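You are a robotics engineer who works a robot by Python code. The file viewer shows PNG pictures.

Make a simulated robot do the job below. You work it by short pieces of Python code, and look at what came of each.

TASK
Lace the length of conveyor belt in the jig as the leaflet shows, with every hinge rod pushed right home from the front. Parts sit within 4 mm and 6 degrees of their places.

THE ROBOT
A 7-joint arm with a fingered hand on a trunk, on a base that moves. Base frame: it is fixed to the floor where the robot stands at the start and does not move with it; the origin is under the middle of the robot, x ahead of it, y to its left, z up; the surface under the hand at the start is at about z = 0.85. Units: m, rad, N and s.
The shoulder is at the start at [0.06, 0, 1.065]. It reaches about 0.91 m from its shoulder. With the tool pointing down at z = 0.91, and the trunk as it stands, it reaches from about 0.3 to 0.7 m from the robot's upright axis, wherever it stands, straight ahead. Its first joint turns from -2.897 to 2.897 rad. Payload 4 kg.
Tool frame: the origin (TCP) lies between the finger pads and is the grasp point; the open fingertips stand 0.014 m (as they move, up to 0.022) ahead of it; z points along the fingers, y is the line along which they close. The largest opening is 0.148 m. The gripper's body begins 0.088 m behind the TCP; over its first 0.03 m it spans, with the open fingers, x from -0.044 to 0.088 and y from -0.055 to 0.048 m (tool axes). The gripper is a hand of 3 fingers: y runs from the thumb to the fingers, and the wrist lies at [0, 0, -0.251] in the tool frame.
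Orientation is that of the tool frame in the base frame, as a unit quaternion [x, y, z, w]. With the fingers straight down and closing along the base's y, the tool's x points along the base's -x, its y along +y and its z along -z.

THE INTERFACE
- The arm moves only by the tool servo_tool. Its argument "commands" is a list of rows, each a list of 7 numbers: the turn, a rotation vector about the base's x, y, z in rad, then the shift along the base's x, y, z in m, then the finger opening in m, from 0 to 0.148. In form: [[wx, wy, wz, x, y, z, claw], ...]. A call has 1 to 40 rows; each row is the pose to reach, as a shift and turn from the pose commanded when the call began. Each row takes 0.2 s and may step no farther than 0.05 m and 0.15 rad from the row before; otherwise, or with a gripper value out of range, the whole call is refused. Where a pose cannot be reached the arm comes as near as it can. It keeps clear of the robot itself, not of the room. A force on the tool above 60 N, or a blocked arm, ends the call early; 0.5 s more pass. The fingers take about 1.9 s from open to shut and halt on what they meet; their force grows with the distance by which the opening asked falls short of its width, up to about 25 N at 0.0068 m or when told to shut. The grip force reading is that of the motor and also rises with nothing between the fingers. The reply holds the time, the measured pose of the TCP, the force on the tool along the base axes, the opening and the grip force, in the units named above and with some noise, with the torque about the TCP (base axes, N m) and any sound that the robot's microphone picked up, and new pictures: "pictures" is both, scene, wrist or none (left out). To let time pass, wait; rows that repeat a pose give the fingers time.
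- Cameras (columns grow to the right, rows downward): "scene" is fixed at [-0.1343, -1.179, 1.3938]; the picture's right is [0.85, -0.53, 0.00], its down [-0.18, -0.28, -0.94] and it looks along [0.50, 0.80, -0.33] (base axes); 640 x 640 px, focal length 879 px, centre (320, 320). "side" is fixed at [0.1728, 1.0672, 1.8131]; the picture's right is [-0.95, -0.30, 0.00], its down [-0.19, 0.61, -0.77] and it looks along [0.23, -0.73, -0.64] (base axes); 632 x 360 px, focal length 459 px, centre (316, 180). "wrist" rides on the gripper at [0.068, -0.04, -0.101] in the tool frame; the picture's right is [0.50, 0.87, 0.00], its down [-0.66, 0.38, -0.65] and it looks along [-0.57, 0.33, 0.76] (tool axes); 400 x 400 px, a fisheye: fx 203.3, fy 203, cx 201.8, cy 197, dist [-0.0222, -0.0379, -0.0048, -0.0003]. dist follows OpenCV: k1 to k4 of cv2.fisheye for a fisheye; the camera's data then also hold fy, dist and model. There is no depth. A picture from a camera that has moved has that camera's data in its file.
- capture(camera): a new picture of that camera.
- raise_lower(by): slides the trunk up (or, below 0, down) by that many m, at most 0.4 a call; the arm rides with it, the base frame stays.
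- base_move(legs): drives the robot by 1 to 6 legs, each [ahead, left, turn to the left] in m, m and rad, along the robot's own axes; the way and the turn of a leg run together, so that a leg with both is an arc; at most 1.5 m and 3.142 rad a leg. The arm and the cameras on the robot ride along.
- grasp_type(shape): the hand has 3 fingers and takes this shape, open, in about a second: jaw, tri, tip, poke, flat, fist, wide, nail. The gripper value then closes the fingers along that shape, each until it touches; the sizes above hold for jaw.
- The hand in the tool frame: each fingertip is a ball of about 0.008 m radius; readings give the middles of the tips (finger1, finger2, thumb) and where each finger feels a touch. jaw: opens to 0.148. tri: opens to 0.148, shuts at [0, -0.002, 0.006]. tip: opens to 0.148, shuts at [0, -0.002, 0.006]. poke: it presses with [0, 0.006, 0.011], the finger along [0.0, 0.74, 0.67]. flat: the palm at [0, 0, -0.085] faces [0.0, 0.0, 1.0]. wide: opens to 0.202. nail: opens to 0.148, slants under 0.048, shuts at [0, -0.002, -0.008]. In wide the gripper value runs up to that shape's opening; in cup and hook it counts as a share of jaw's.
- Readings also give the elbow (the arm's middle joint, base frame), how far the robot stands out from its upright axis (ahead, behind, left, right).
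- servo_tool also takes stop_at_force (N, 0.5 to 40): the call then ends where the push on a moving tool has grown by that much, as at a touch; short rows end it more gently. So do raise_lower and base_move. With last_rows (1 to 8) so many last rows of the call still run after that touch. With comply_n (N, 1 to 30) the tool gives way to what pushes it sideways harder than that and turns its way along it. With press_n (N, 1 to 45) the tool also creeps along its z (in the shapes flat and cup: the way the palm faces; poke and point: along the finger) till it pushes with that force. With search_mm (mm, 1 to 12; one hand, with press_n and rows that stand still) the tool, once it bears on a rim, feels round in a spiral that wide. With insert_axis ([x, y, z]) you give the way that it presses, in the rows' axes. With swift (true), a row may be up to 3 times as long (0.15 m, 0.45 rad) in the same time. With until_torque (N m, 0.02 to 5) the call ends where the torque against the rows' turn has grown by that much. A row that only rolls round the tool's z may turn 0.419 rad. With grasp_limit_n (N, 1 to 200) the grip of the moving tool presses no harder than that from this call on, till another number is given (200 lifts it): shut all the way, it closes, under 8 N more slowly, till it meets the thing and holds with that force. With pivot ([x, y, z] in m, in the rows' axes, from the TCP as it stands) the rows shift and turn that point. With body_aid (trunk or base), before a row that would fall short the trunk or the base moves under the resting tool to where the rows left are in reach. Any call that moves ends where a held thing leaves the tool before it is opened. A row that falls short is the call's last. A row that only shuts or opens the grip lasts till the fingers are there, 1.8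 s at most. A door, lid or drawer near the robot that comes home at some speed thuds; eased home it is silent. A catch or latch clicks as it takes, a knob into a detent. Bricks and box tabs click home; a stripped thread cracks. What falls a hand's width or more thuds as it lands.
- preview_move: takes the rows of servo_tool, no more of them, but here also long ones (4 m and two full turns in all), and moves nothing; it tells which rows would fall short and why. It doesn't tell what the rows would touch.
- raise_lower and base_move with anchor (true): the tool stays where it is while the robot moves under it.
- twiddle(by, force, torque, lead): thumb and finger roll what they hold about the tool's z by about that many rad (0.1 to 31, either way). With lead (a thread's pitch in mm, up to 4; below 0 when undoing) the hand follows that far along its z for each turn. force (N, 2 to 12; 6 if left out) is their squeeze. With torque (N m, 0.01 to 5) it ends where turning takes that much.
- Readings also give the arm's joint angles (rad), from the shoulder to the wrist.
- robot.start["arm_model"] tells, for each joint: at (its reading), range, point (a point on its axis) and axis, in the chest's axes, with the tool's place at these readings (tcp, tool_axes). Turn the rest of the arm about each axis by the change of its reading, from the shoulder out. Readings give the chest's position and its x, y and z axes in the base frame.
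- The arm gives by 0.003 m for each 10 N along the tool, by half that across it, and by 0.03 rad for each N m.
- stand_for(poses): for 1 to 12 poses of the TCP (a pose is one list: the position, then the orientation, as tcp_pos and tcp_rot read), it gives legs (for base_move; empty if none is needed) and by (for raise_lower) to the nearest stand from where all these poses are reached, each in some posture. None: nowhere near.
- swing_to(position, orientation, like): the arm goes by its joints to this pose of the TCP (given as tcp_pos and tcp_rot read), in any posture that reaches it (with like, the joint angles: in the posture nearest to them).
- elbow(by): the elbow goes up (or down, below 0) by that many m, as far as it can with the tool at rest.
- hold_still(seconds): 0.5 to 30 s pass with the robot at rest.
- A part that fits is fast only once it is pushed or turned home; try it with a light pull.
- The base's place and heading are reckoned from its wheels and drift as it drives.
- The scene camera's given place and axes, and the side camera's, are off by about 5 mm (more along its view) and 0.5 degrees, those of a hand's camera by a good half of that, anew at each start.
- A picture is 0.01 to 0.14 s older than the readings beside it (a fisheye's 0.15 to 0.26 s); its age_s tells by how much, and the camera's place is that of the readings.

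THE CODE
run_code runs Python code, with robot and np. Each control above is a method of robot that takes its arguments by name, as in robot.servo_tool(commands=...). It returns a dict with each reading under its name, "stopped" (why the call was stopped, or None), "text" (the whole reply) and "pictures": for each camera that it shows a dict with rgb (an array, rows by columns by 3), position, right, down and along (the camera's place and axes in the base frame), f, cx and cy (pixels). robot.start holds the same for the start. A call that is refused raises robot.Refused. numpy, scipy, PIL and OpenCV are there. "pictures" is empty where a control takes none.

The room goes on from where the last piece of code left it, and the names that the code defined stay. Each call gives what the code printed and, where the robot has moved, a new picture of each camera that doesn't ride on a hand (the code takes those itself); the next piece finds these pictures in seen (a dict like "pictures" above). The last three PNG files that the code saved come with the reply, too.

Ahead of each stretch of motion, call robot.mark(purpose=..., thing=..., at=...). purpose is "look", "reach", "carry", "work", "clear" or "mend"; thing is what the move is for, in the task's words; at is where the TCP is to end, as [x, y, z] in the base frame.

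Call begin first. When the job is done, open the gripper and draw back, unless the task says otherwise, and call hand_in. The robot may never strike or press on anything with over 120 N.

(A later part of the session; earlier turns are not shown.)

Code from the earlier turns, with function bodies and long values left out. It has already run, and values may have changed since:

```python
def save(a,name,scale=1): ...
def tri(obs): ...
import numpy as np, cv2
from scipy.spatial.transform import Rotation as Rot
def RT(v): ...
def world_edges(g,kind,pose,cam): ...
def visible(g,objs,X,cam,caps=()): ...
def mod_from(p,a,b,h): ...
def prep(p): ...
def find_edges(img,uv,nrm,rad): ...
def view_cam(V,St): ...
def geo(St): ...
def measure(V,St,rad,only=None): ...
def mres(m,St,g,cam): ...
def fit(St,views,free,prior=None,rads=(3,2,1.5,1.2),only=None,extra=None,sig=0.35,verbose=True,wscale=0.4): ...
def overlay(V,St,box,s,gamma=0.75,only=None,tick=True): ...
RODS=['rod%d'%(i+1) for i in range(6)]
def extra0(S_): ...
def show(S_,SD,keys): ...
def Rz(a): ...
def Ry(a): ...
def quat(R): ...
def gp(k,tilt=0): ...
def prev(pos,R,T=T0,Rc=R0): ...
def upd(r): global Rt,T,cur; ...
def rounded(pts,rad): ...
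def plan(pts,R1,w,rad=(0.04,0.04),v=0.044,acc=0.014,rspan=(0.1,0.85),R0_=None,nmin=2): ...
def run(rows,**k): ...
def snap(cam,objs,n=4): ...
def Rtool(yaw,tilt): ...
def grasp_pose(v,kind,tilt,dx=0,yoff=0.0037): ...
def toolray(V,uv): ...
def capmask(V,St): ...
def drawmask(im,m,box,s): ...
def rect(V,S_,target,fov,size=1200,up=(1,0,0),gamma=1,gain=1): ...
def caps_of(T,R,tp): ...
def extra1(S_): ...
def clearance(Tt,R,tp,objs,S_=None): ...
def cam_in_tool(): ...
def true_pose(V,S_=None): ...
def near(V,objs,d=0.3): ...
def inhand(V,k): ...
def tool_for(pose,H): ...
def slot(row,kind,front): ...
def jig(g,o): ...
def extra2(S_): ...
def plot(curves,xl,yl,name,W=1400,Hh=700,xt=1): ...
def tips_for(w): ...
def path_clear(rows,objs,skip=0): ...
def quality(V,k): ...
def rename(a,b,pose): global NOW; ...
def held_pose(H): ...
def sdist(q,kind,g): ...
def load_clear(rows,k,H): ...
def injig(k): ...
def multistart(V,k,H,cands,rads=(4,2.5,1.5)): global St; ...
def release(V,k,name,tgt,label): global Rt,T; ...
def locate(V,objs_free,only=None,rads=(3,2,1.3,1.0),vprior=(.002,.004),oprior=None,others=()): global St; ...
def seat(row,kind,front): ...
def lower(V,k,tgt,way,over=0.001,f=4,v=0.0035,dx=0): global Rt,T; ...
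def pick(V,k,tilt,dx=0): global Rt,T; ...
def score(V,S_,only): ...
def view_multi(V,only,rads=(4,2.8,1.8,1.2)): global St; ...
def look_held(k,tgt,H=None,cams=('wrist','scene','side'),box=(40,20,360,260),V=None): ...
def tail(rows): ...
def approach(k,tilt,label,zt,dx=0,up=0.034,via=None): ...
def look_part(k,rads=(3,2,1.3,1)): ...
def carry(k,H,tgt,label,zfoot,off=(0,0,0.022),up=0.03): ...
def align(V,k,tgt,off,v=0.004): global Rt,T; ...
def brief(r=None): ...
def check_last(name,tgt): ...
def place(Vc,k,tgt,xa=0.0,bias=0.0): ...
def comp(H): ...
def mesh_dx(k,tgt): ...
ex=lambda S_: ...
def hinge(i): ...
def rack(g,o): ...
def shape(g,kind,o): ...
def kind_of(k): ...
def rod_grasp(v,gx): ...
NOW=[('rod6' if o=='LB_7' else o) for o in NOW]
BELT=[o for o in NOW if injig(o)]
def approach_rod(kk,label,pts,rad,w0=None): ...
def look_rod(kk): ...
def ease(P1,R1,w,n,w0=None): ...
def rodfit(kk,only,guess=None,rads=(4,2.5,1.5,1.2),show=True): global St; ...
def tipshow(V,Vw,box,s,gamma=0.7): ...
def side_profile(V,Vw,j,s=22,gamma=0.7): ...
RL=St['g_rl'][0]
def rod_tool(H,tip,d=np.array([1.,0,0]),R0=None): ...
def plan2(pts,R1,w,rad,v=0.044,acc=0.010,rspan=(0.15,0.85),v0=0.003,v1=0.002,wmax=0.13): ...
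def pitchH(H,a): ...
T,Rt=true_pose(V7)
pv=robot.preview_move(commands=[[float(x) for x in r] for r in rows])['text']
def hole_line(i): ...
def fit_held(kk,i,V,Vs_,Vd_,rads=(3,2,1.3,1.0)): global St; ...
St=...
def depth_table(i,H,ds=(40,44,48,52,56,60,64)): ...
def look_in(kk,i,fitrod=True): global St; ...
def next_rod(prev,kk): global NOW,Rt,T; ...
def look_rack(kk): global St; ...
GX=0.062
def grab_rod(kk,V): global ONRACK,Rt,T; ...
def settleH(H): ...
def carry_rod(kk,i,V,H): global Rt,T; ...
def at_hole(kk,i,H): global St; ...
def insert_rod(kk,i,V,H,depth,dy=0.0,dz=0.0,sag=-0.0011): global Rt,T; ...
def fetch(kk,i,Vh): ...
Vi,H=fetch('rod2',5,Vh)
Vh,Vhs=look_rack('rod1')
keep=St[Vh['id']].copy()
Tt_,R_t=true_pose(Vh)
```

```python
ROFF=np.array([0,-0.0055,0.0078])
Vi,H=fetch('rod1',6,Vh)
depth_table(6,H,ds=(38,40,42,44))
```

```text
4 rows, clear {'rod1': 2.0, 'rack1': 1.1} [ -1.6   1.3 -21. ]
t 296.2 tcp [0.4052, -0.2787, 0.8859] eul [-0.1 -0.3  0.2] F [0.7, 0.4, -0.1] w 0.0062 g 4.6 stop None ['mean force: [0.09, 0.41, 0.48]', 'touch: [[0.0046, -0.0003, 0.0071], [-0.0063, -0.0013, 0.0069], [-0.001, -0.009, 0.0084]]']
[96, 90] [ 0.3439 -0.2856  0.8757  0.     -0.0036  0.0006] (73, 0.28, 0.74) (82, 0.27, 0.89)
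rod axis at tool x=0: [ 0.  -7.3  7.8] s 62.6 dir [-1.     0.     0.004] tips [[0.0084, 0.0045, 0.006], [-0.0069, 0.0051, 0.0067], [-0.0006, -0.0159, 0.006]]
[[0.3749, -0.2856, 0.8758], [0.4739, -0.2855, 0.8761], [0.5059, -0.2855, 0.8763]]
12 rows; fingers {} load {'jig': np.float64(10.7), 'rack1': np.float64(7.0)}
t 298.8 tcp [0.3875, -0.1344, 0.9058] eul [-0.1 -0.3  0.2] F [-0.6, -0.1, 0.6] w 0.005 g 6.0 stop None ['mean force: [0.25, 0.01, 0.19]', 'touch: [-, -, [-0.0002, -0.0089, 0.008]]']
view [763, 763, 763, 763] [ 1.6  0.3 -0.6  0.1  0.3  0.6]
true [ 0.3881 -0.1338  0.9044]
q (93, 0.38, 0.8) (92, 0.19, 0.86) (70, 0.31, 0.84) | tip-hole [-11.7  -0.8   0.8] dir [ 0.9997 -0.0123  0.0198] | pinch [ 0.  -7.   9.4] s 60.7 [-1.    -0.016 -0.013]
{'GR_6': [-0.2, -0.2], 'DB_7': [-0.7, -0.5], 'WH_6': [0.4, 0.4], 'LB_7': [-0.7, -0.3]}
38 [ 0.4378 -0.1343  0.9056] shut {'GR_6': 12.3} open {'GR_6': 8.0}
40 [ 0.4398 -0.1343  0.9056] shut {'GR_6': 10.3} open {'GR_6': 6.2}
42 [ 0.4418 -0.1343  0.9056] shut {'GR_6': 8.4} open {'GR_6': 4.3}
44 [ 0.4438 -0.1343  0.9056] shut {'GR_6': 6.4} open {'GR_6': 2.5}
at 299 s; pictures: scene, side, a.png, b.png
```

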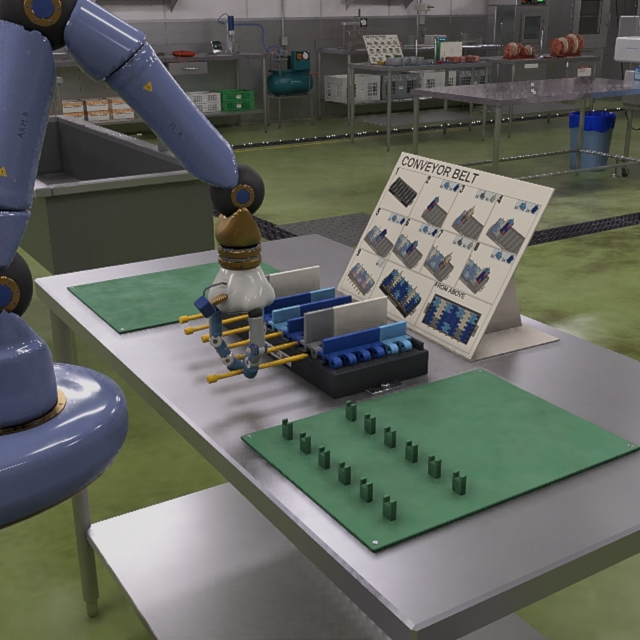

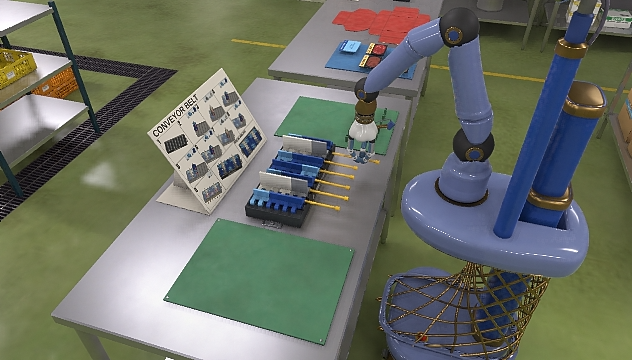

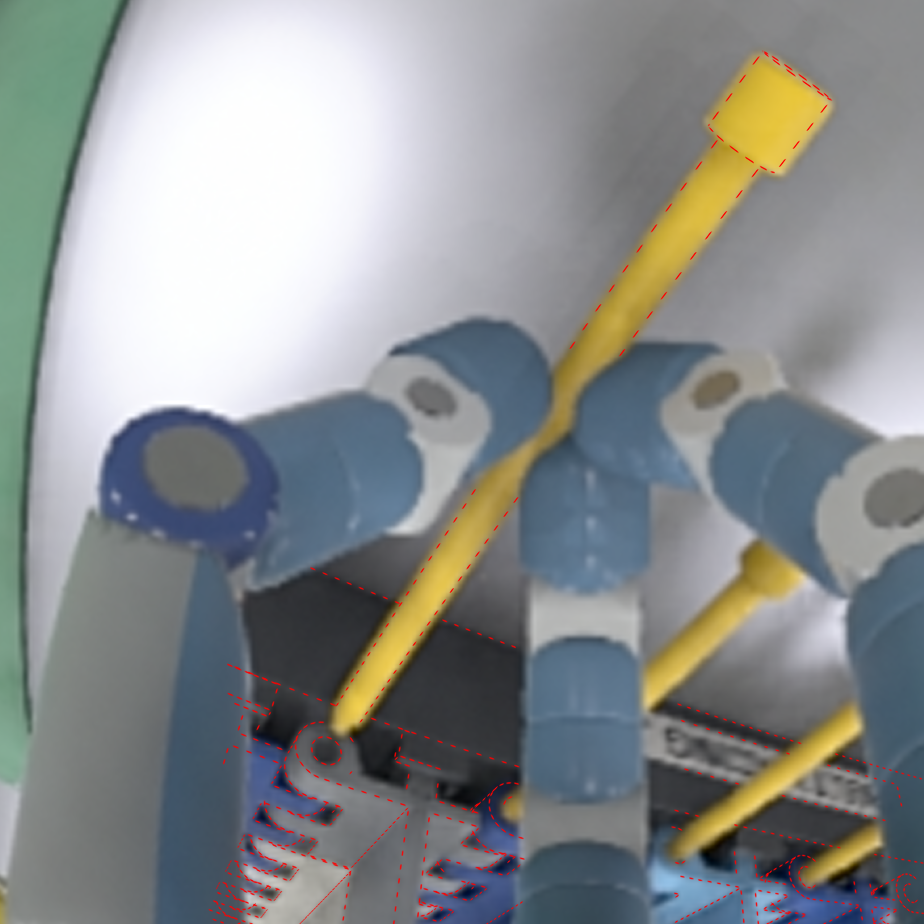

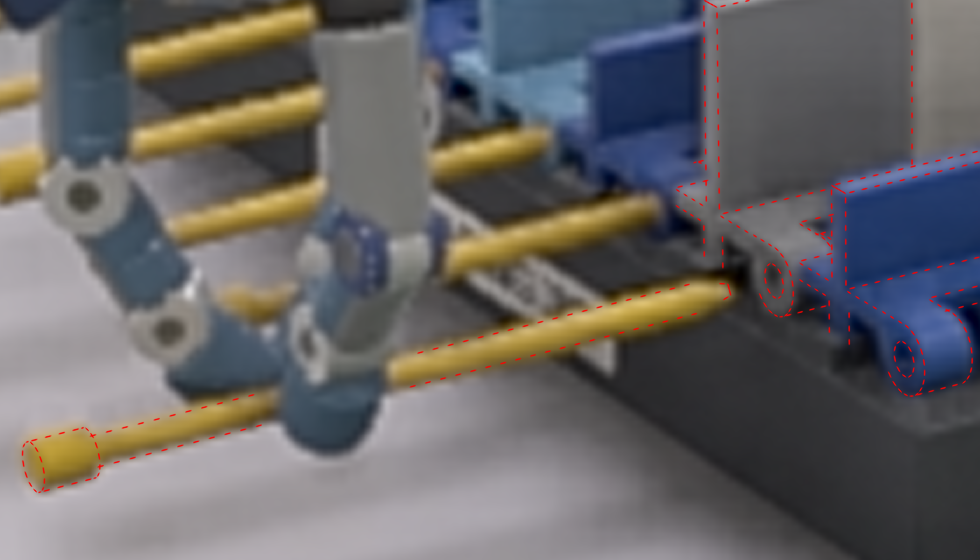

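```python
insert_rod('rod1',6,Vi,H,0.042,dy=-0.0003,dz=0.0003,sag=0)
Vj,Vjs,Vjd,Hj=look_in('rod1',6)
print(cur['text'])
```

```text
turn [0.     0.0198 0.0123] shift [ 7.7 -0.8  1.5] end [ 0.4418 -0.1346  0.9059]
t 301.6 tcp [0.4416, -0.1353, 0.9062] eul [-0.3  0.8  0.6] F [0.0, 0.2, -0.2] w 0.005 g 5.7 stop None ['touch: [-, -, [0.0005, -0.0094, 0.0081]]']
view [670, 670, 670, 669] [-1.1 -0.4 -0.4  0.4 -4.1 -1.7]
true [ 0.4399 -0.1352  0.9062]
q (76, 0.38, 0.68) (69, 0.36, 0.65) (47, 0.38, 0.79) | tip-hole [40.1 -0.9  0.7] dir [ 1.      0.0016 -0.0006] | pinch [ 0.  -7.   9.3] s 60.6 [-1.    -0.009 -0.011]
time_s: 301.6
tcp_pos: [0.4416, -0.1353, 0.9062]
tcp_rot: [-0.005, 1.0, -0.003, -0.007]
contact_force: [0.0, 0.2, -0.2]
ft_torque: [0.02, -0.03, 0.01]
gripper_width: 0.005
grasp_force: 5.7
shape: jaw
fingertips: [[0.0064, 0.0038, 0.0057], [-0.0062, 0.0038, 0.0058], [0.0001, -0.014, 0.0065]]
touch: [-, -, [0.0005, -0.0094, 0.0081]]
joint angles: [-0.087, 0.339, -0.265, 2.075, 0.115, 0.757, -1.826]
elbow: [0.2073, -0.0782, 1.3705]
joints allow a turn about the tool's z of: [5.76, -2.269]
trunk travel left (down, up): [-0.5, 0.09]
robot x, y, heading: [0.0021, -0.0795, 0.008]
stands out: [0.496, 0.285, 0.323, 0.299]
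chest position: [0.0003, -0.0811, 1.0654]
chest axes: [[1.0, 0.0064, 0.0], [-0.0064, 1.0, -0.0001], [0.0, 0.0001, 1.0]]
at 302 s; pictures: scene, side, a.png, b.png
```

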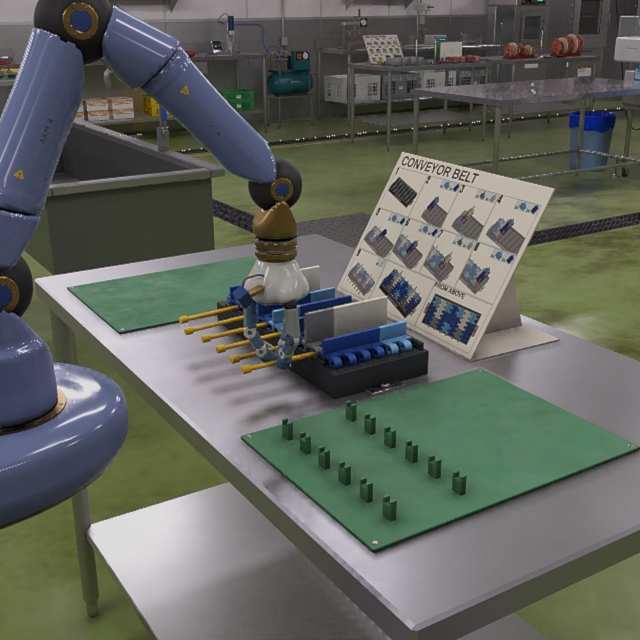

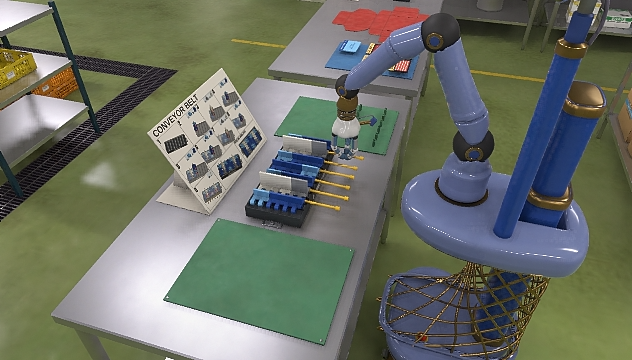

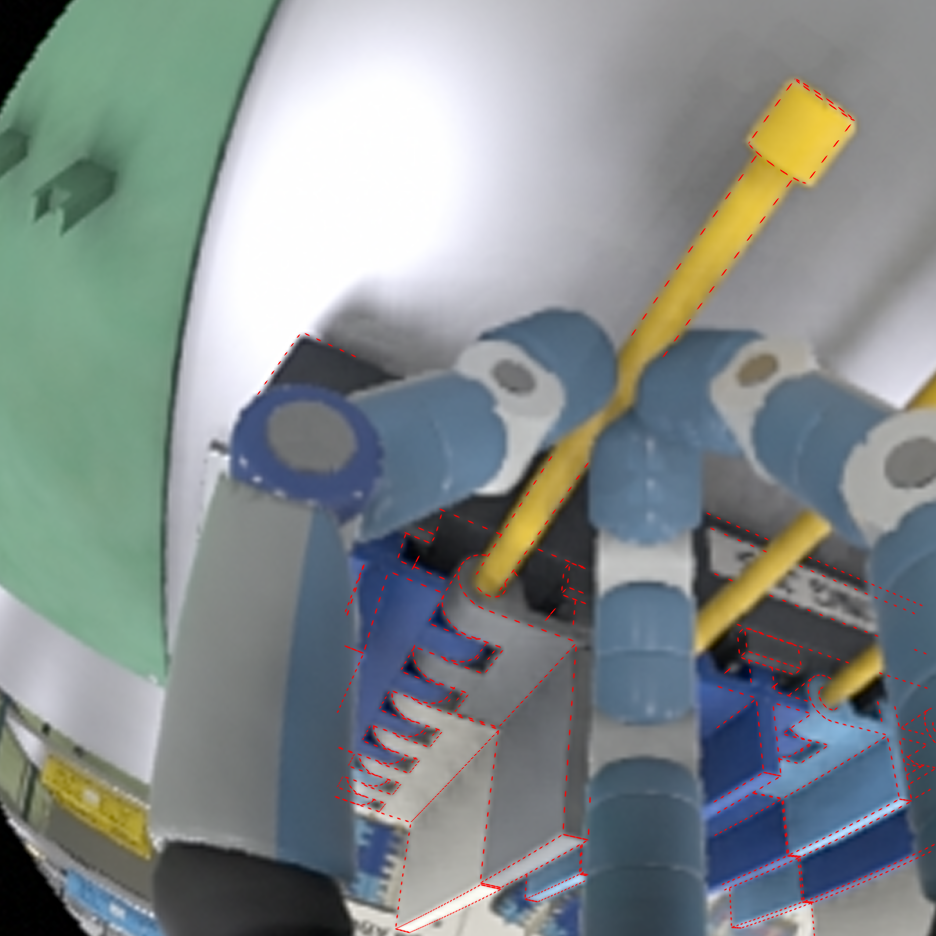

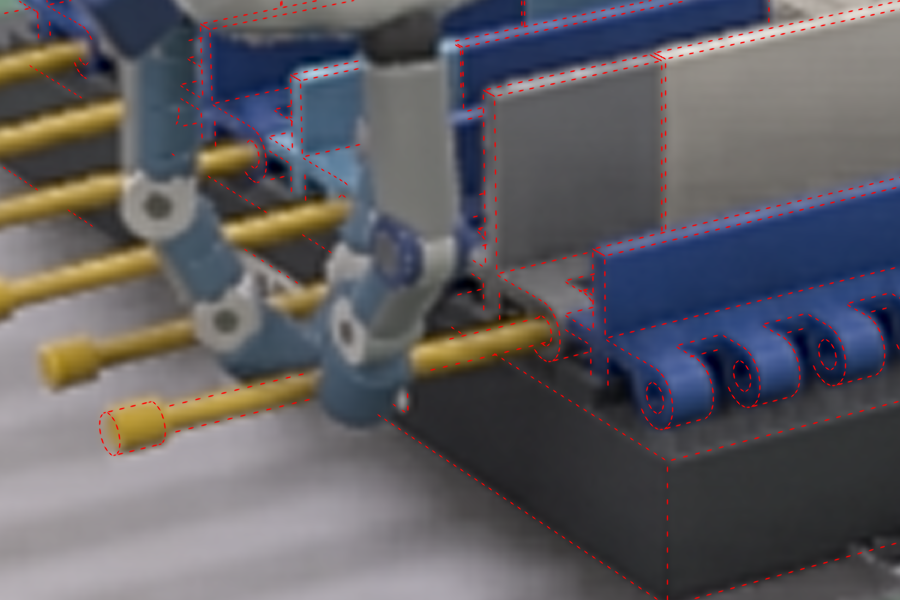

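```python
upd(cur); T=np.array(cur['tcp_pos'])+[-0.0005,0.0005,0.0]
HR={1:'rod6',2:'rod5',3:'rod4',4:'rod3',5:'rod2',6:'rod1'}
Vs_=snap('scene',NOW,6); Vd_=snap('side',NOW,6)
for i_,kk in HR.items():
    h=hinge(i_); dep=St[kk][0]+RL-h[0]; out=RL-dep
    St[kk]=np.r_[h+[-out,0,-0.0005-0.022*out],0,-0.022,0]
    St,_=fit(St,[Vs_,Vd_,Vj,Vhs],{kk:[0,1,2,4,5]},{kk:(St[kk].copy(),[.002]*3+[.01]*3)},rads=(2,1.3,1),only=[kk],verbose=False) if i_<6 else (St,None)
    print(i_,kk,'head face',((St[kk][:3]-h)*1000).round(1),St[kk][4:].round(3))
R0=Rtool(0,0); rv=list(Rot.from_matrix(R0@Rt.T).as_rotvec())
pts=[[0.333,-0.162,0.938]]
for i_ in range(6,0,-1): pts+=[[0.325,hinge(i_)[1]-0.0205,0.902],[0.447,hinge(i_)[1]-0.0205,0.905]]
print(robot.preview_move(commands=[[float(x) for x in rv+list(np.array(p)-T)+[0.06]] for p in pts])['text'])
```

```text
1 rod6 head face [-106.8   -0.7   -2.8] [-0.027  0.004]
2 rod5 head face [-120.1   -1.6   -4.8] [-0.037  0.005]
3 rod4 head face [-112.7   -0.1   -3.8] [-0.035  0.001]
4 rod3 head face [-112.9   -1.5   -3.1] [-0.03   0.006]
5 rod2 head face [-112.3    1.2   -3.7] [-0.033 -0.001]
6 rod1 head face [-122.2    0.    -3.2] [-0.022  0.   ]
every row is in reach
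fingertips at the last pose, as now bent (base frame): [[0.441, 0.095, 0.901], [0.453, 0.095, 0.901], [0.447, 0.077, 0.901]]
at 302 s; pictures: scene, side
```

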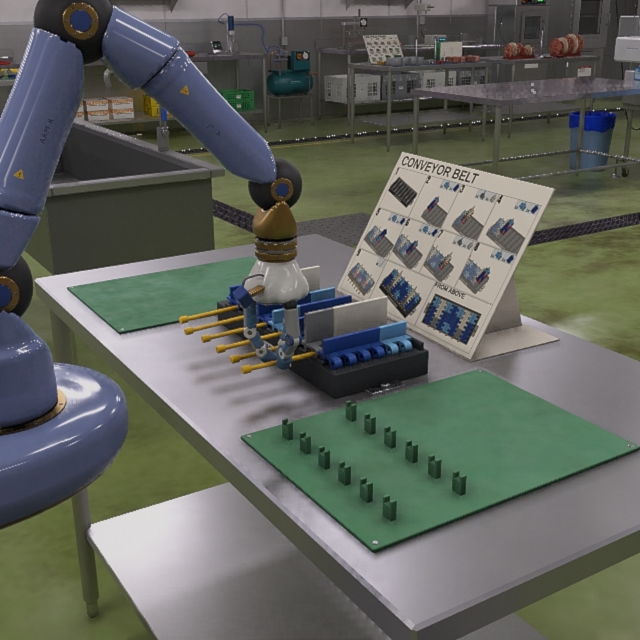

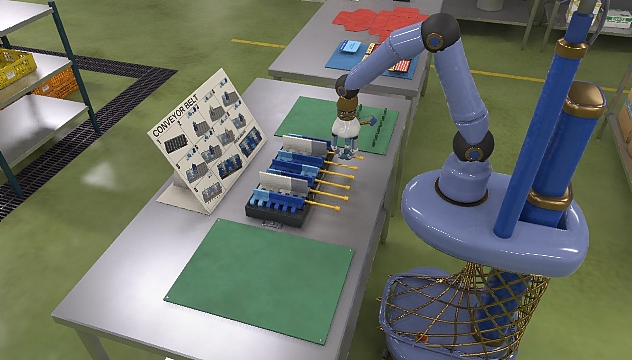

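```python
upd(cur); T=np.array(cur['tcp_pos'])+[-0.0005,0.0005,0.0]
Pp=np.array([0.326,hinge(6)[1]-0.0205,0.935])
rows=plan2([T+[-0.004,0,0.030],Pp],R0,lambda u:0.020 if u<0.2 else min(0.066,0.020+(u-0.15)*0.075),rad=[0.018],v=0.04,acc=0.009)
print(len(rows),path_clear([[0]*6+[0.020]]+rows,[o for o in NOW if o!='rod1']),path_clear(rows[2:],['rod1']),np.round([r_[6] for r_ in rows],3))
robot.mark(purpose='clear',thing='hinge rod',at=Pp.tolist())
run([[0]*6+[0.020]]+rows)
robot.mark(purpose='reach',thing='head of the hinge rod',at=[0.326,Pp[1],0.902])
r_=robot.grasp_type(shape='flat'); upd(r_); print(r_['text'])
Vf=snap('wrist',NOW,4); Vfs=snap('scene',NOW,6); Vfd=snap('side',NOW,6)
view_multi(Vf,BELT+['jig']); print(true_pose(Vf)[0].round(4))
save(overlay(Vf,St,(0,0,400,400),2.4,only=BELT+['jig']+RODS),'a.png')
save(tipshow(Vfs,Vf,(170,260,330,400),6),'b.png')
```

```text
8 {'GR_6': 4.6} {} [0.02  0.02  0.03  0.044 0.06  0.066 0.066 0.066]
t 304.4 tcp [0.326, -0.1637, 0.9362] eul [0.1 0.  0. ] F [0.2, 0.5, 0.4] w 0.0659 g 0.1 stop None []
time_s: 305.3
tcp_pos: [0.3263, -0.1635, 0.9361]
tcp_rot: [-0.001, 1.0, 0.001, -0.001]
contact_force: [0.0, 0.2, -1.0]
ft_torque: [0.0, -0.01, 0.03]
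gripper_width: 0.0
grasp_force: 0.0
shape: flat
fingertips: [[0.0139, 0.0131, 0.0144], [-0.0165, 0.0087, 0.0154], [0.0002, 0.031, -0.0089]]
joint angles: [-0.023, -0.007, -0.332, 2.414, -0.002, 0.737, -1.874]
elbow: [0.0939, -0.0898, 1.402]
trunk travel left (down, up): [-0.5, 0.09]
robot x, y, heading: [0.0021, -0.0795, 0.008]
stands out: [0.379, 0.285, 0.323, 0.299]
chest position: [0.0002, -0.0812, 1.0654]
chest axes: [[1.0, 0.0064, 0.0], [-0.0064, 1.0, 0.0], [0.0, 0.0, 1.0]]
view [632, 631, 631, 631] [ 1.   1.3 -0.1  1.7 -0.8  0.1]
[ 0.3265 -0.1625  0.9359]
at 305 s; pictures: scene, side, a.png, b.png
```

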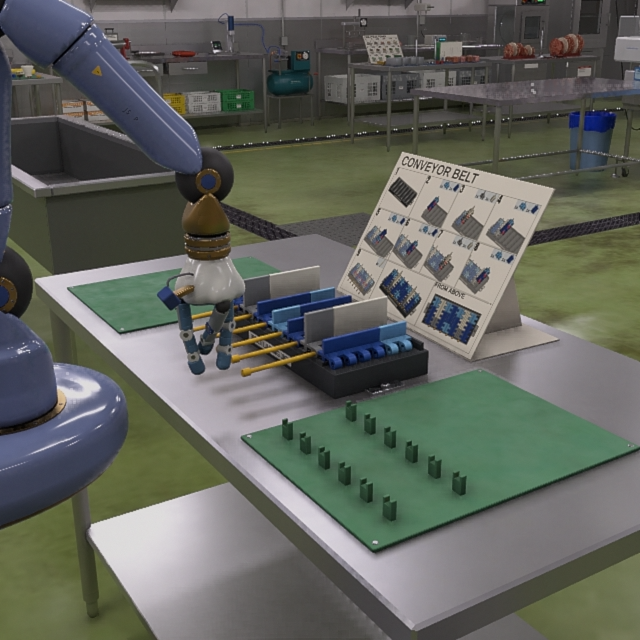

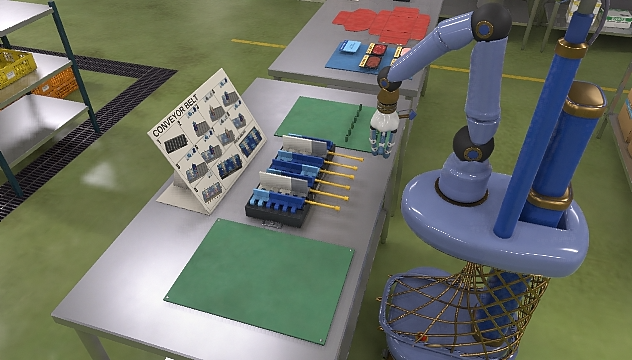

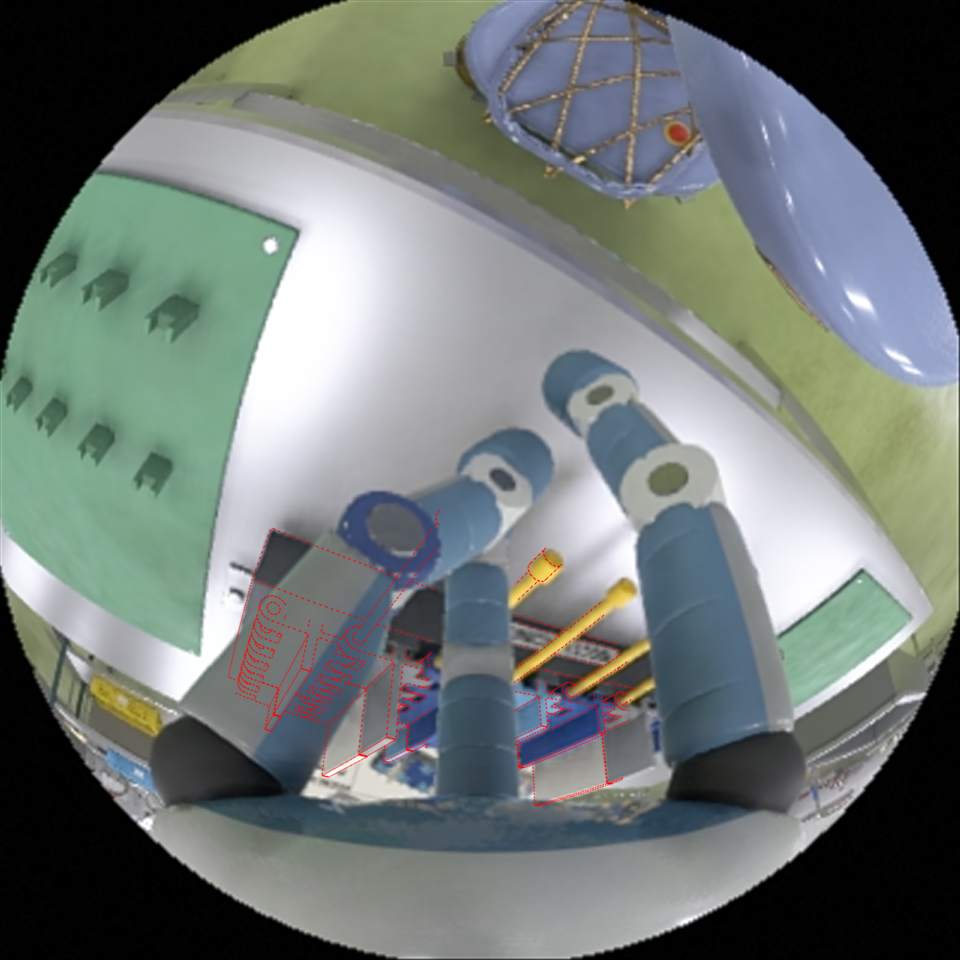

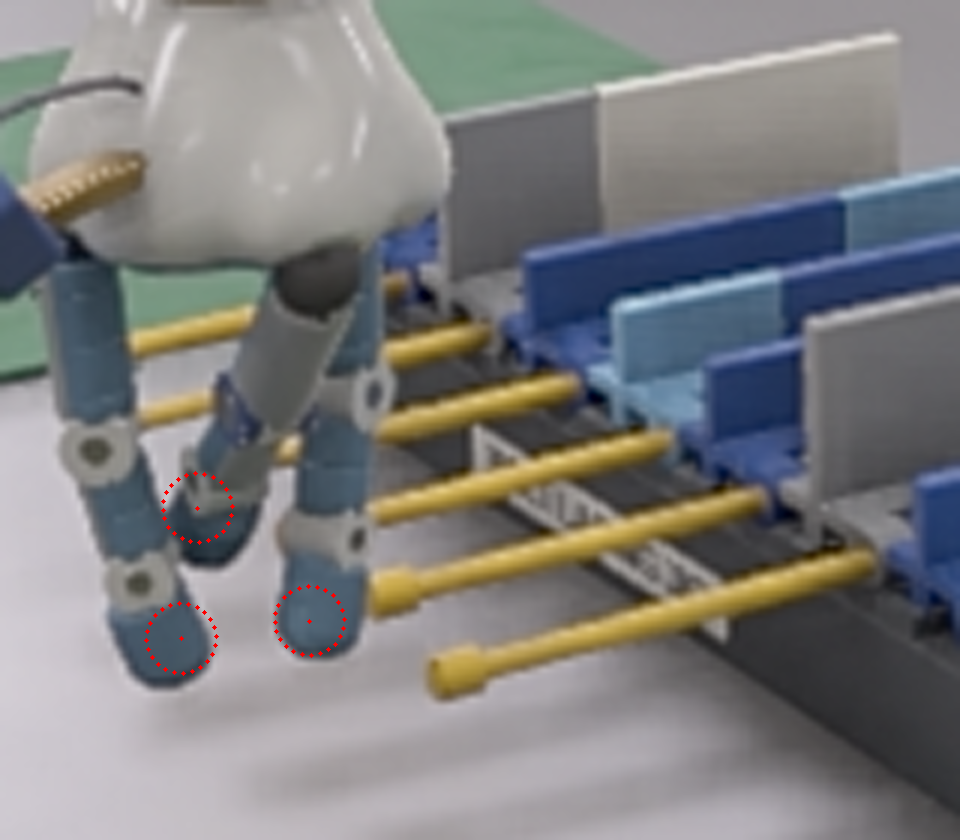

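```python
CP=np.array([-0.0308,0.012,0.010]); RP=Rtool(0,12); WF=0.148
def flat_caps(Tt,R,tp):
    W_=lambda x:Tt+R@np.array(x); caps=[]
    for t in np.array(tp[:2]):
        u=np.r_[t[:2]/np.linalg.norm(t[:2]),0]; e=t+u*0.0035+[0,0,0.001]; j2=e+u*0.007+[0,0,-0.021]; j1=u*0.039+[0,0,-0.043]; b=u*0.041+[0,0,-0.095]
        caps+=[(W_(e),W_(j2),0.0110),(W_(j2),W_(j1),0.0118),(W_(j1),W_(b),0.0115)]
    t=np.array(tp[2]); e=t+[0,-0.002,0.003]; j2=np.array([0,0.010,-0.018]); j1=np.array([0,-0.014,-0.047]); b=np.array([0,-0.041,-0.095])
    return caps+[(W_(e),W_(j2),0.0115),(W_(j2),W_(j1),0.0118),(W_(j1),W_(b),0.0115)]
jaw_caps=caps_of; caps_of=flat_caps
FT=np.array([[0.0155,0.0105,0.015],[-0.0165,0.0095,0.0154],[0,0.031,-0.0089]])
def flat_clear(rows,objs):
    out={}; rr=np.array([[0]*7]+rows); rr=np.concatenate([rr[1:],(rr[1:]+rr[:-1])/2])
    for row in rr:
        for k_,d in clearance(T+row[3:6],Rot.from_rotvec(row[:3]).as_matrix()@Rt,FT,objs).items(): out[k_]=min(out.get(k_,99),d)
    return out
T,Rt=true_pose(Vf)
St['rod1']=np.r_[hinge(6)+[-0.1215,0,-0.0045],0,-0.035,0]
St,_=fit(St,[Vfs,Vfd],{'rod1':[0,1,2,4,5]},{'rod1':(St['rod1'].copy(),[.002]*3+[.01]*3)},rads=(2,1.3,1),only=['rod1'],verbose=False)
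print(((St['rod1'][:3]-hinge(6))*1000).round(1),St['rod1'][3:].round(3))
Ps=St['rod1'][:3]+[-0.008,0,0]-RP@CP; print(Ps)
rows=plan2([np.r_[Ps[0]-0.003,Ps[1],Ps[2]+0.012],Ps],RP,WF,rad=[0.008],v=0.02,acc=0.005,rspan=(0,0.85),wmax=0.08); rows+=[rows[-1]]
print(len(rows),flat_clear(rows,NOW))
rv=list(Rot.from_matrix(RP@Rt.T).as_rotvec()); pts=[]
for i_ in range(6,0,-1): pts+=[np.r_[St[HR[i_]][0]-0.012,hinge(i_)[1],0.892]-RP@CP,hinge(i_)+[-0.006,0,0]-RP@CP]
print(robot.preview_move(commands=[[float(x) for x in rv+list(np.array(p)-T)+[WF]] for p in pts])['text'])
for i_ in range(6,0,-1): print(i_,clearance(hinge(i_)+[-0.0122,0,0]-RP@CP,RP,FT,[o for o in NOW if o not in [HR[j] for j in range(i_,7)]]))
pv=robot.preview_move(commands=[[float(x) for x in r] for r in rows])['text']; print(pv); assert pv.startswith('every row')
assert min(list(flat_clear(rows,NOW).values())+[9])>3
robot.mark(purpose='reach',thing='head of the hinge rod',at=Ps.tolist())
run(rows); print(cur['text'][:330])
def look_push(box=(120,120,330,330)):
    V=snap('wrist',NOW,4); Vs_=snap('scene',NOW,6); Vd_=snap('side',NOW,6)
    view_multi(V,BELT+['jig']); Tt,R=true_pose(V); print('true',Tt.round(4),'push point',(Tt+R@CP).round(4),'tips',cur['fingertips'])
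    return V,Vs_,Vd_
Vp,Vps,Vpd=look_push()
save(overlay(Vp,St,(90,120,310,340),4.2,only=BELT+['jig']+RODS),'a.png')
save(tipshow(Vps,Vp,(180,310,300,410),8),'b.png'); save(tipshow(Vpd,Vp,(330,115,410,185),12),'c.png')
```

```text
[-120.8   -0.7   -4. ] [ 0.    -0.037 -0.   ]
[ 0.3404 -0.154   0.8956]
7 {'rod1': 6.5}
would fall short: row 1, 3, 5 (row 1: joint 4 at its end (1 is at the shoulder); short by 0.008 m and 0.035 rad; another posture of the arm reaches the last pose; with body_aid the robot looks for a place from which the rows are in reach)
fingertips at the last pose, as now bent (base frame): [[0.452, 0.113, 0.883], [0.481, 0.109, 0.889], [0.461, 0.131, 0.909]]
6 {'GR_6': 10.2, 'DB_7': 13.6, 'jig': 5.0}
5 {'GR_6': 13.3, 'DB_5': 9.7, 'jig': 5.0}
4 {'LB_4': 10.5, 'DB_5': 12.7, 'jig': 5.0}
3 {'LB_4': 13.7, 'DB_3': 10.4, 'jig': 5.0}
2 {'DB_3': 13.5, 'GR_2': 10.6, 'jig': 5.0}
1 {'DB_1': 10.4, 'GR_2': 13.6, 'jig': 5.0}
would fall short: row 5, 6, 7 (row 5: joint 4 at its end (1 is at the shoulder); short by 0.009 m and 0.017 rad; the last pose is in reach with the trunk moved by -0.05 m; with body_aid the robot looks for a place from which the rows are in reach)
fingertips at the last pose, as now bent (base frame): [[0.329, -0.142, 0.879], [0.359, -0.146, 0.885], [0.338, -0.124, 0.905]]
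Traceback (most recent call last):
  File "code115", line 27, in <module>
    pv=robot.preview_move(commands=[[float(x) for x in r] for r in rows])['text']; print(pv); assert pv.startswith('every row')
                                                                                                     ~~~~~~~~~~~~~^^^^^^^^^^^^^
AssertionError
at 305 s; pictures: scene, side
```

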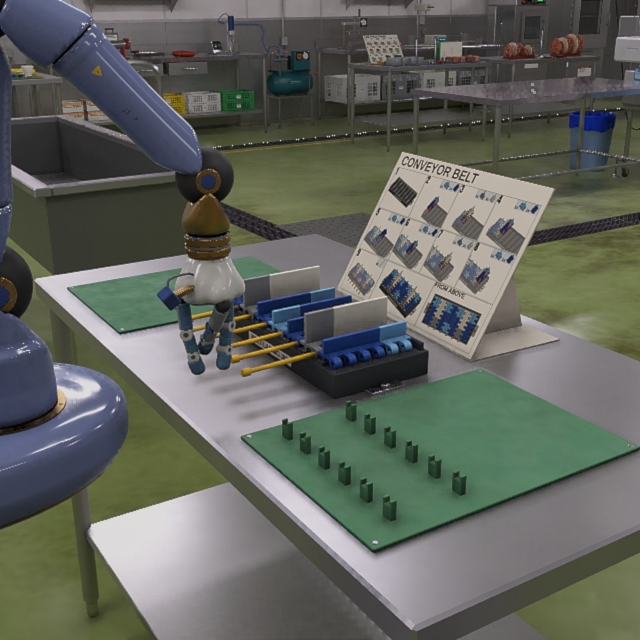

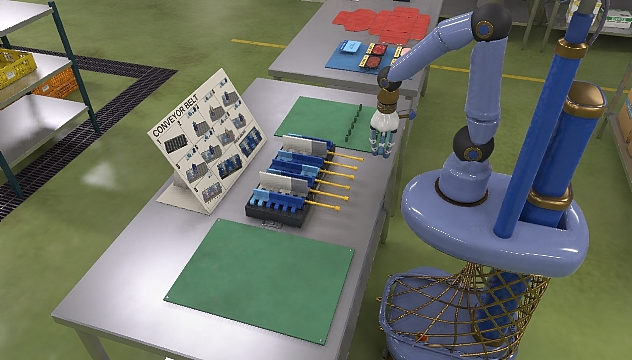

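```python
for td in(8,7,6,5,4):
    R_=Rtool(0,td); rv=list(Rot.from_matrix(R_@Rt.T).as_rotvec()); pts=[]
    for i_ in range(6,0,-1): pts+=[np.r_[St[HR[i_]][0]-0.015,hinge(i_)[1],0.892]-R_@CP,hinge(i_)+[-0.006,0,0]-R_@CP]
    print(td,robot.preview_move(commands=[[float(x) for x in rv+list(np.array(p)-T)+[WF]] for p in pts])['text'][:140])
print(robot.start['arm_model'][3] if isinstance(robot.start['arm_model'],list) else str(robot.start['arm_model'])[:900])
```

```text
8 every row is in reach
fingertips at the last pose, as now bent (base frame): [[0.451, 0.113, 0.886], [0.481, 0.109, 0.89], [0.462, 0.131, 0.
7 every row is in reach
fingertips at the last pose, as now bent (base frame): [[0.451, 0.113, 0.887], [0.481, 0.109, 0.89], [0.462, 0.131, 0.
6 every row is in reach
fingertips at the last pose, as now bent (base frame): [[0.451, 0.113, 0.887], [0.481, 0.109, 0.89], [0.462, 0.131, 0.
5 every row is in reach
fingertips at the last pose, as now bent (base frame): [[0.451, 0.113, 0.888], [0.481, 0.109, 0.891], [0.462, 0.131, 0
4 every row is in reach
fingertips at the last pose, as now bent (base frame): [[0.45, 0.113, 0.889], [0.48, 0.109, 0.891], [0.463, 0.131, 0.9
{'at': [-0.56322, -0.08954, -0.46722, 1.90398, -0.04171, 1.31772, -1.46259], 'range': [[-2.86234, 2.86234], [-1.46608, 2.05949], [-2.56563, 2.56563], [0.03491, 2.56563], [-2.86234, 2.86234], [-2.00713, 2.00713], [-3.00197, 3.00197]], 'point': [[0.06, -0.0001, -0.1617], [0.06, -0.0001, 0.0002], [0.0524, -0.0049, 0.1008], [0.0708, -0.0127, 0.3384], [0.1796, -0.0025, 0.3478], [0.3913, 0.0205, 0.2927], [0.3913, 0.0205, 0.2227]], 'axis': [[0.0, 0.0001, -1.0], [-0.5339, 0.8456, 0.0001], [-0.0757, -0.0478, 0.996], [-0.0974, 0.9944, 0.0404], [0.9625, 0.1044, -0.2503], [-0.1079, 0.9942, -0.0001], [0.0001, -0.0001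, -1.0]], 'slides': [False, False, False, False, False, False, False], 'tcp': [0.3913, 0.0205, 0.0421], 'tool_axes': [[-1.0, 0.0001, -0.0001], [0.0001, 1.0, -0.0001], [0.0001, -0.0001, -1.0]]}
at 305 s; pictures: scene, side
```

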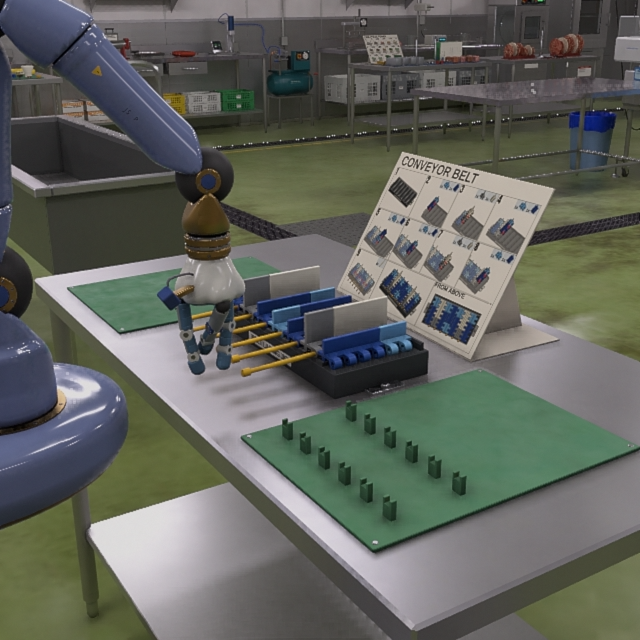

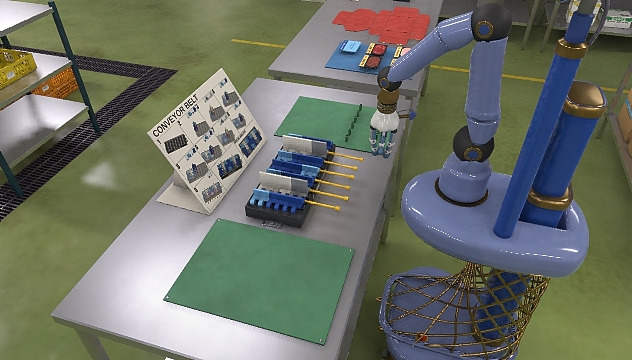

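```python
RP=Rtool(0,7)
T,Rt=true_pose(Vf)
Ps=St['rod1'][:3]+[-0.008,0.0004,0]-RP@CP; print(Ps)
rows=plan2([np.r_[Ps[0]-0.003,Ps[1],Ps[2]+0.012],Ps],RP,WF,rad=[0.008],v=0.02,acc=0.005,rspan=(0,0.85),wmax=0.08); rows+=[rows[-1]]
print(len(rows),flat_clear(rows,NOW))
pv=robot.preview_move(commands=[[float(x) for x in r] for r in rows])['text']; assert pv.startswith('every row'),pv
assert min(list(flat_clear(rows,NOW).values())+[9])>3
robot.mark(purpose='reach',thing='head of the hinge rod',at=Ps.tolist())
run(rows); print(cur['text'][:330])
def look_push():
    V=snap('wrist',NOW,4); Vs_=snap('scene',NOW,6); Vd_=snap('side',NOW,6)
    view_multi(V,BELT+['jig']); Tt,R=true_pose(V); print('true',Tt.round(4),'push point',(Tt+R@CP).round(4),'tips',cur['fingertips'])
    return V,Vs_,Vd_
Vp,Vps,Vpd=look_push()
save(overlay(Vp,St,(90,120,310,340),4.2,only=BELT+['jig']+RODS),'a.png')
save(tipshow(Vps,Vp,(180,310,300,410),8),'b.png'); save(tipshow(Vpd,Vp,(330,115,410,185),12),'c.png')
```

```text
[ 0.3408 -0.1536  0.8984]
6 {'rod1': 6.0}
t 306.7 tcp [0.3413, -0.1538, 0.8998] eul [-0.2 -6.9  0.2] F [-0.9, 0.2, 0.4] w 0.142 g 0.1 stop None []
time_s: 306.7
tcp_pos: [0.3413, -0.1538, 0.8998]
tcp_rot: [-0.002, 0.998, -0.002, 0.06]
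contact_force: [-0.9, 0.2, 0.4]
ft_torque: [-0.01, 0.0, 0.01]
gripper_width: 0.142
grasp_force: 0.1
shape: flat
fingertips: [[0.0128, 0.0114, 0.0147], [-0.0144, 0.0086, 0.0155], [0.0004, 0.034, -0.0098]]
joint angles: [-0.026, 0.054, -0.321, 
view [490, 490, 490, 489, 427] [-0.4 -0.1  2.2  0.4 -1.2 -0.5]
true [ 0.3397 -0.1541  0.9013] push point [ 0.3715 -0.1421  0.895 ] tips [[0.0128, 0.0114, 0.0147], [-0.0144, 0.0086, 0.0155], [0.0004, 0.034, -0.0098]]
at 307 s; pictures: scene, side, a.png, b.png, c.png
```

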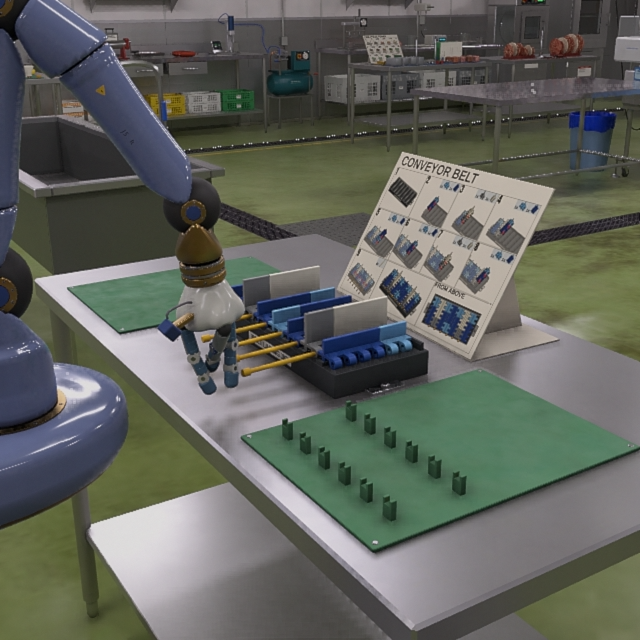

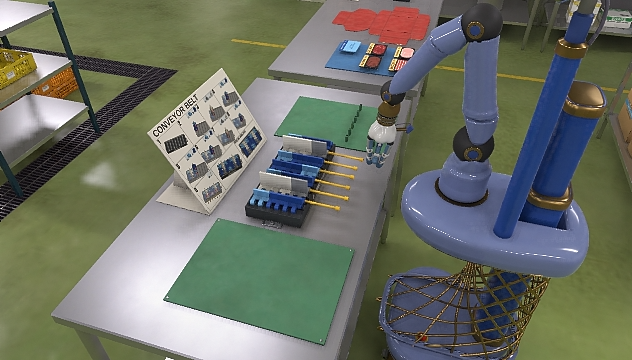

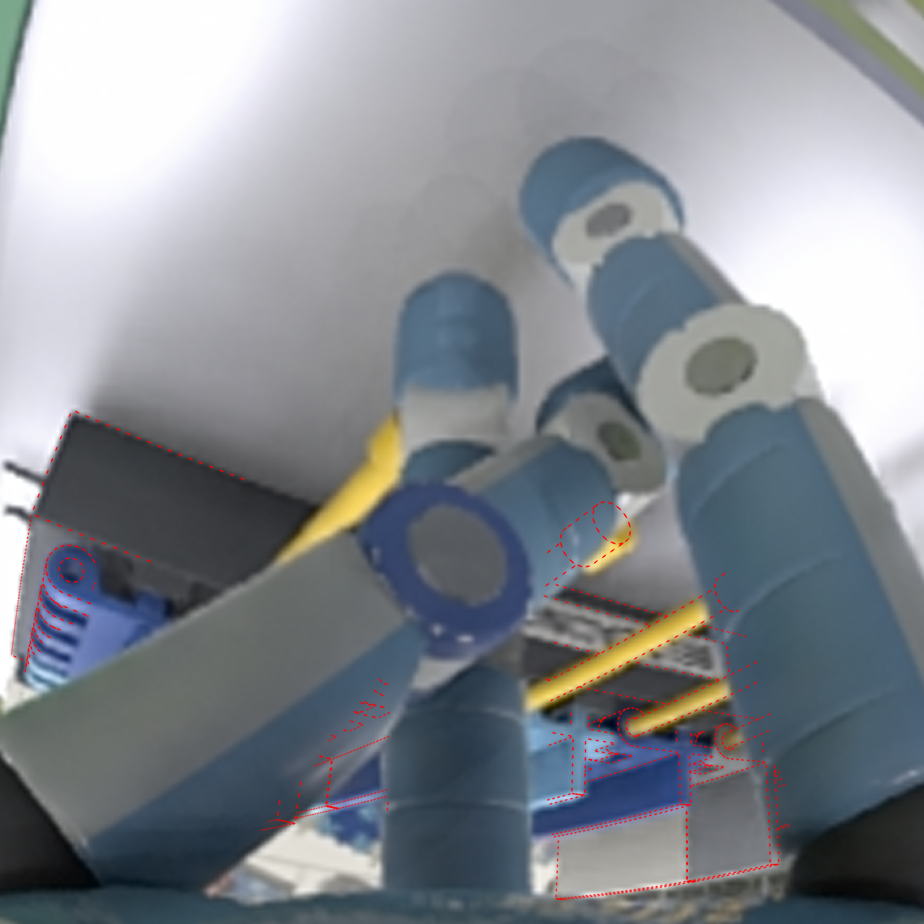

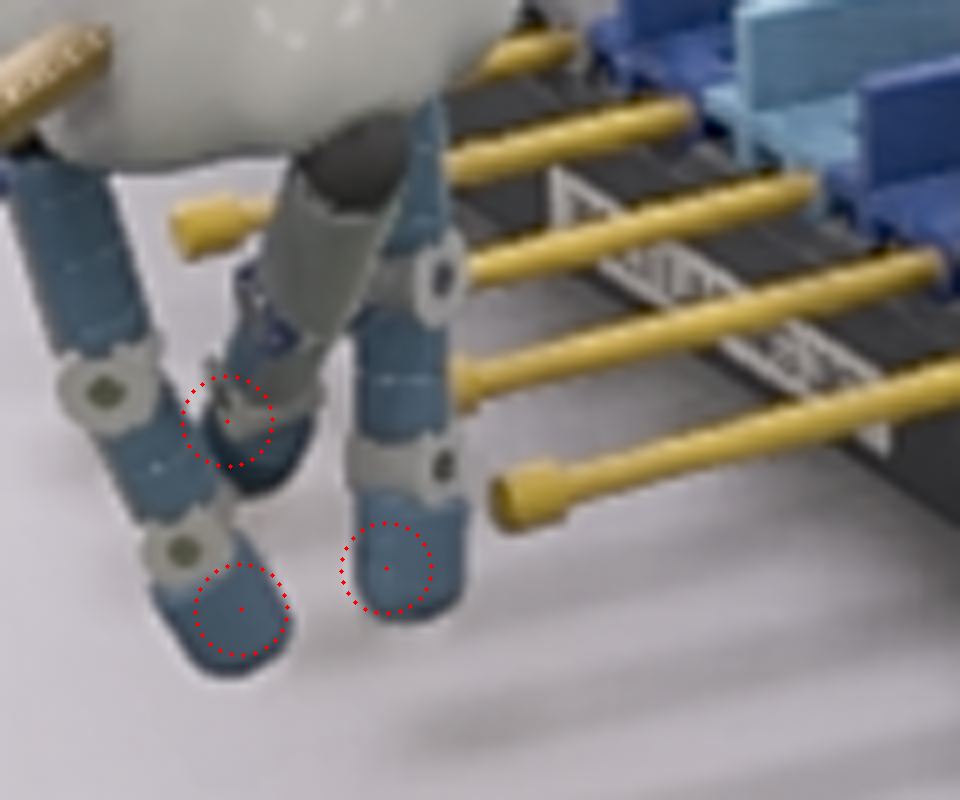

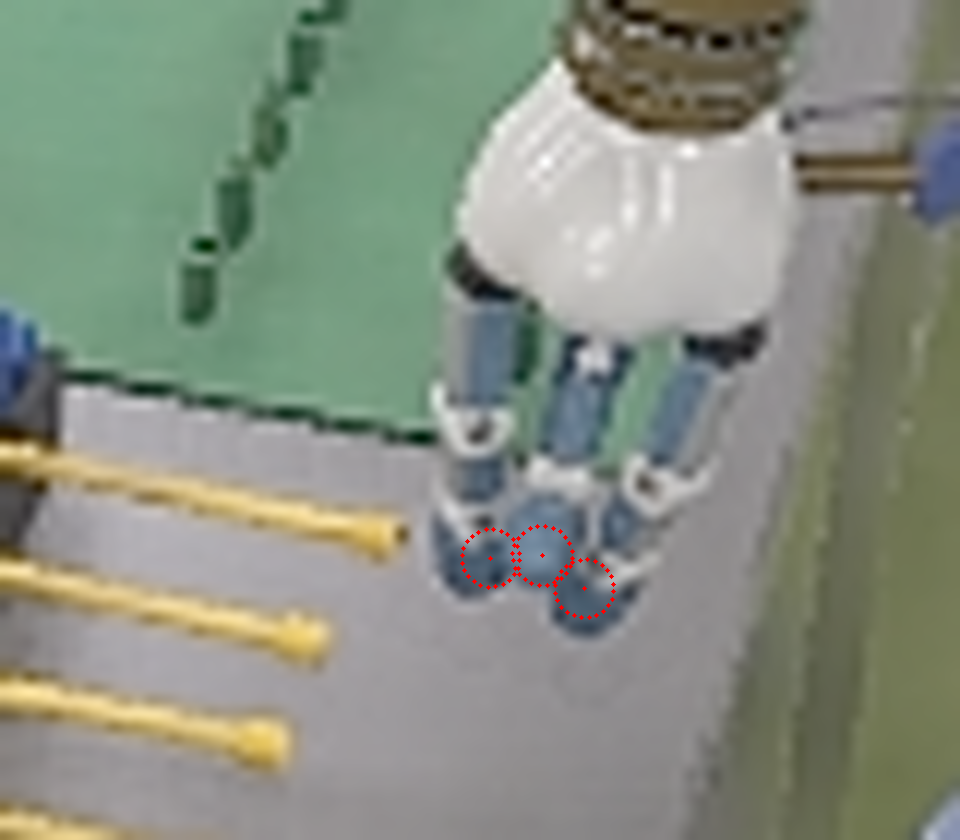

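```python
cs=view_cam(Vps,St); cd=view_cam(Vpd,St)
X,res=tri([(cs,np.array([180+411/8,310+570/8])-0.5),(cd,np.array([330+470/12,115+565/12])-0.5)]); print(X.round(4),res)
Xh,res=tri([(cs,np.array([180+532/8,310+497/8])-0.5),(cd,np.array([330+380/12,115+535/12])-0.5)]); print('head centre',Xh.round(4),res, St['rod1'][:3].round(4))
Tr=np.array(cur['tcp_pos']); Rr=Rot.from_quat(cur['tcp_rot']).as_matrix(); print('in tool',((X-Tr)@Rr*1000).round(1))
```

```text
[ 0.3613 -0.1439  0.8854] [array([-0.1,  0. ]), array([-0., -0.])]
head centre [ 0.387  -0.1411  0.8923] [array([-0.3,  0.2]), array([-0.1, -0.1])] [ 0.3806 -0.142   0.8922]
in tool [-18.2   9.9  16.7]
at 307 s; pictures: none, as the robot has not moved
```

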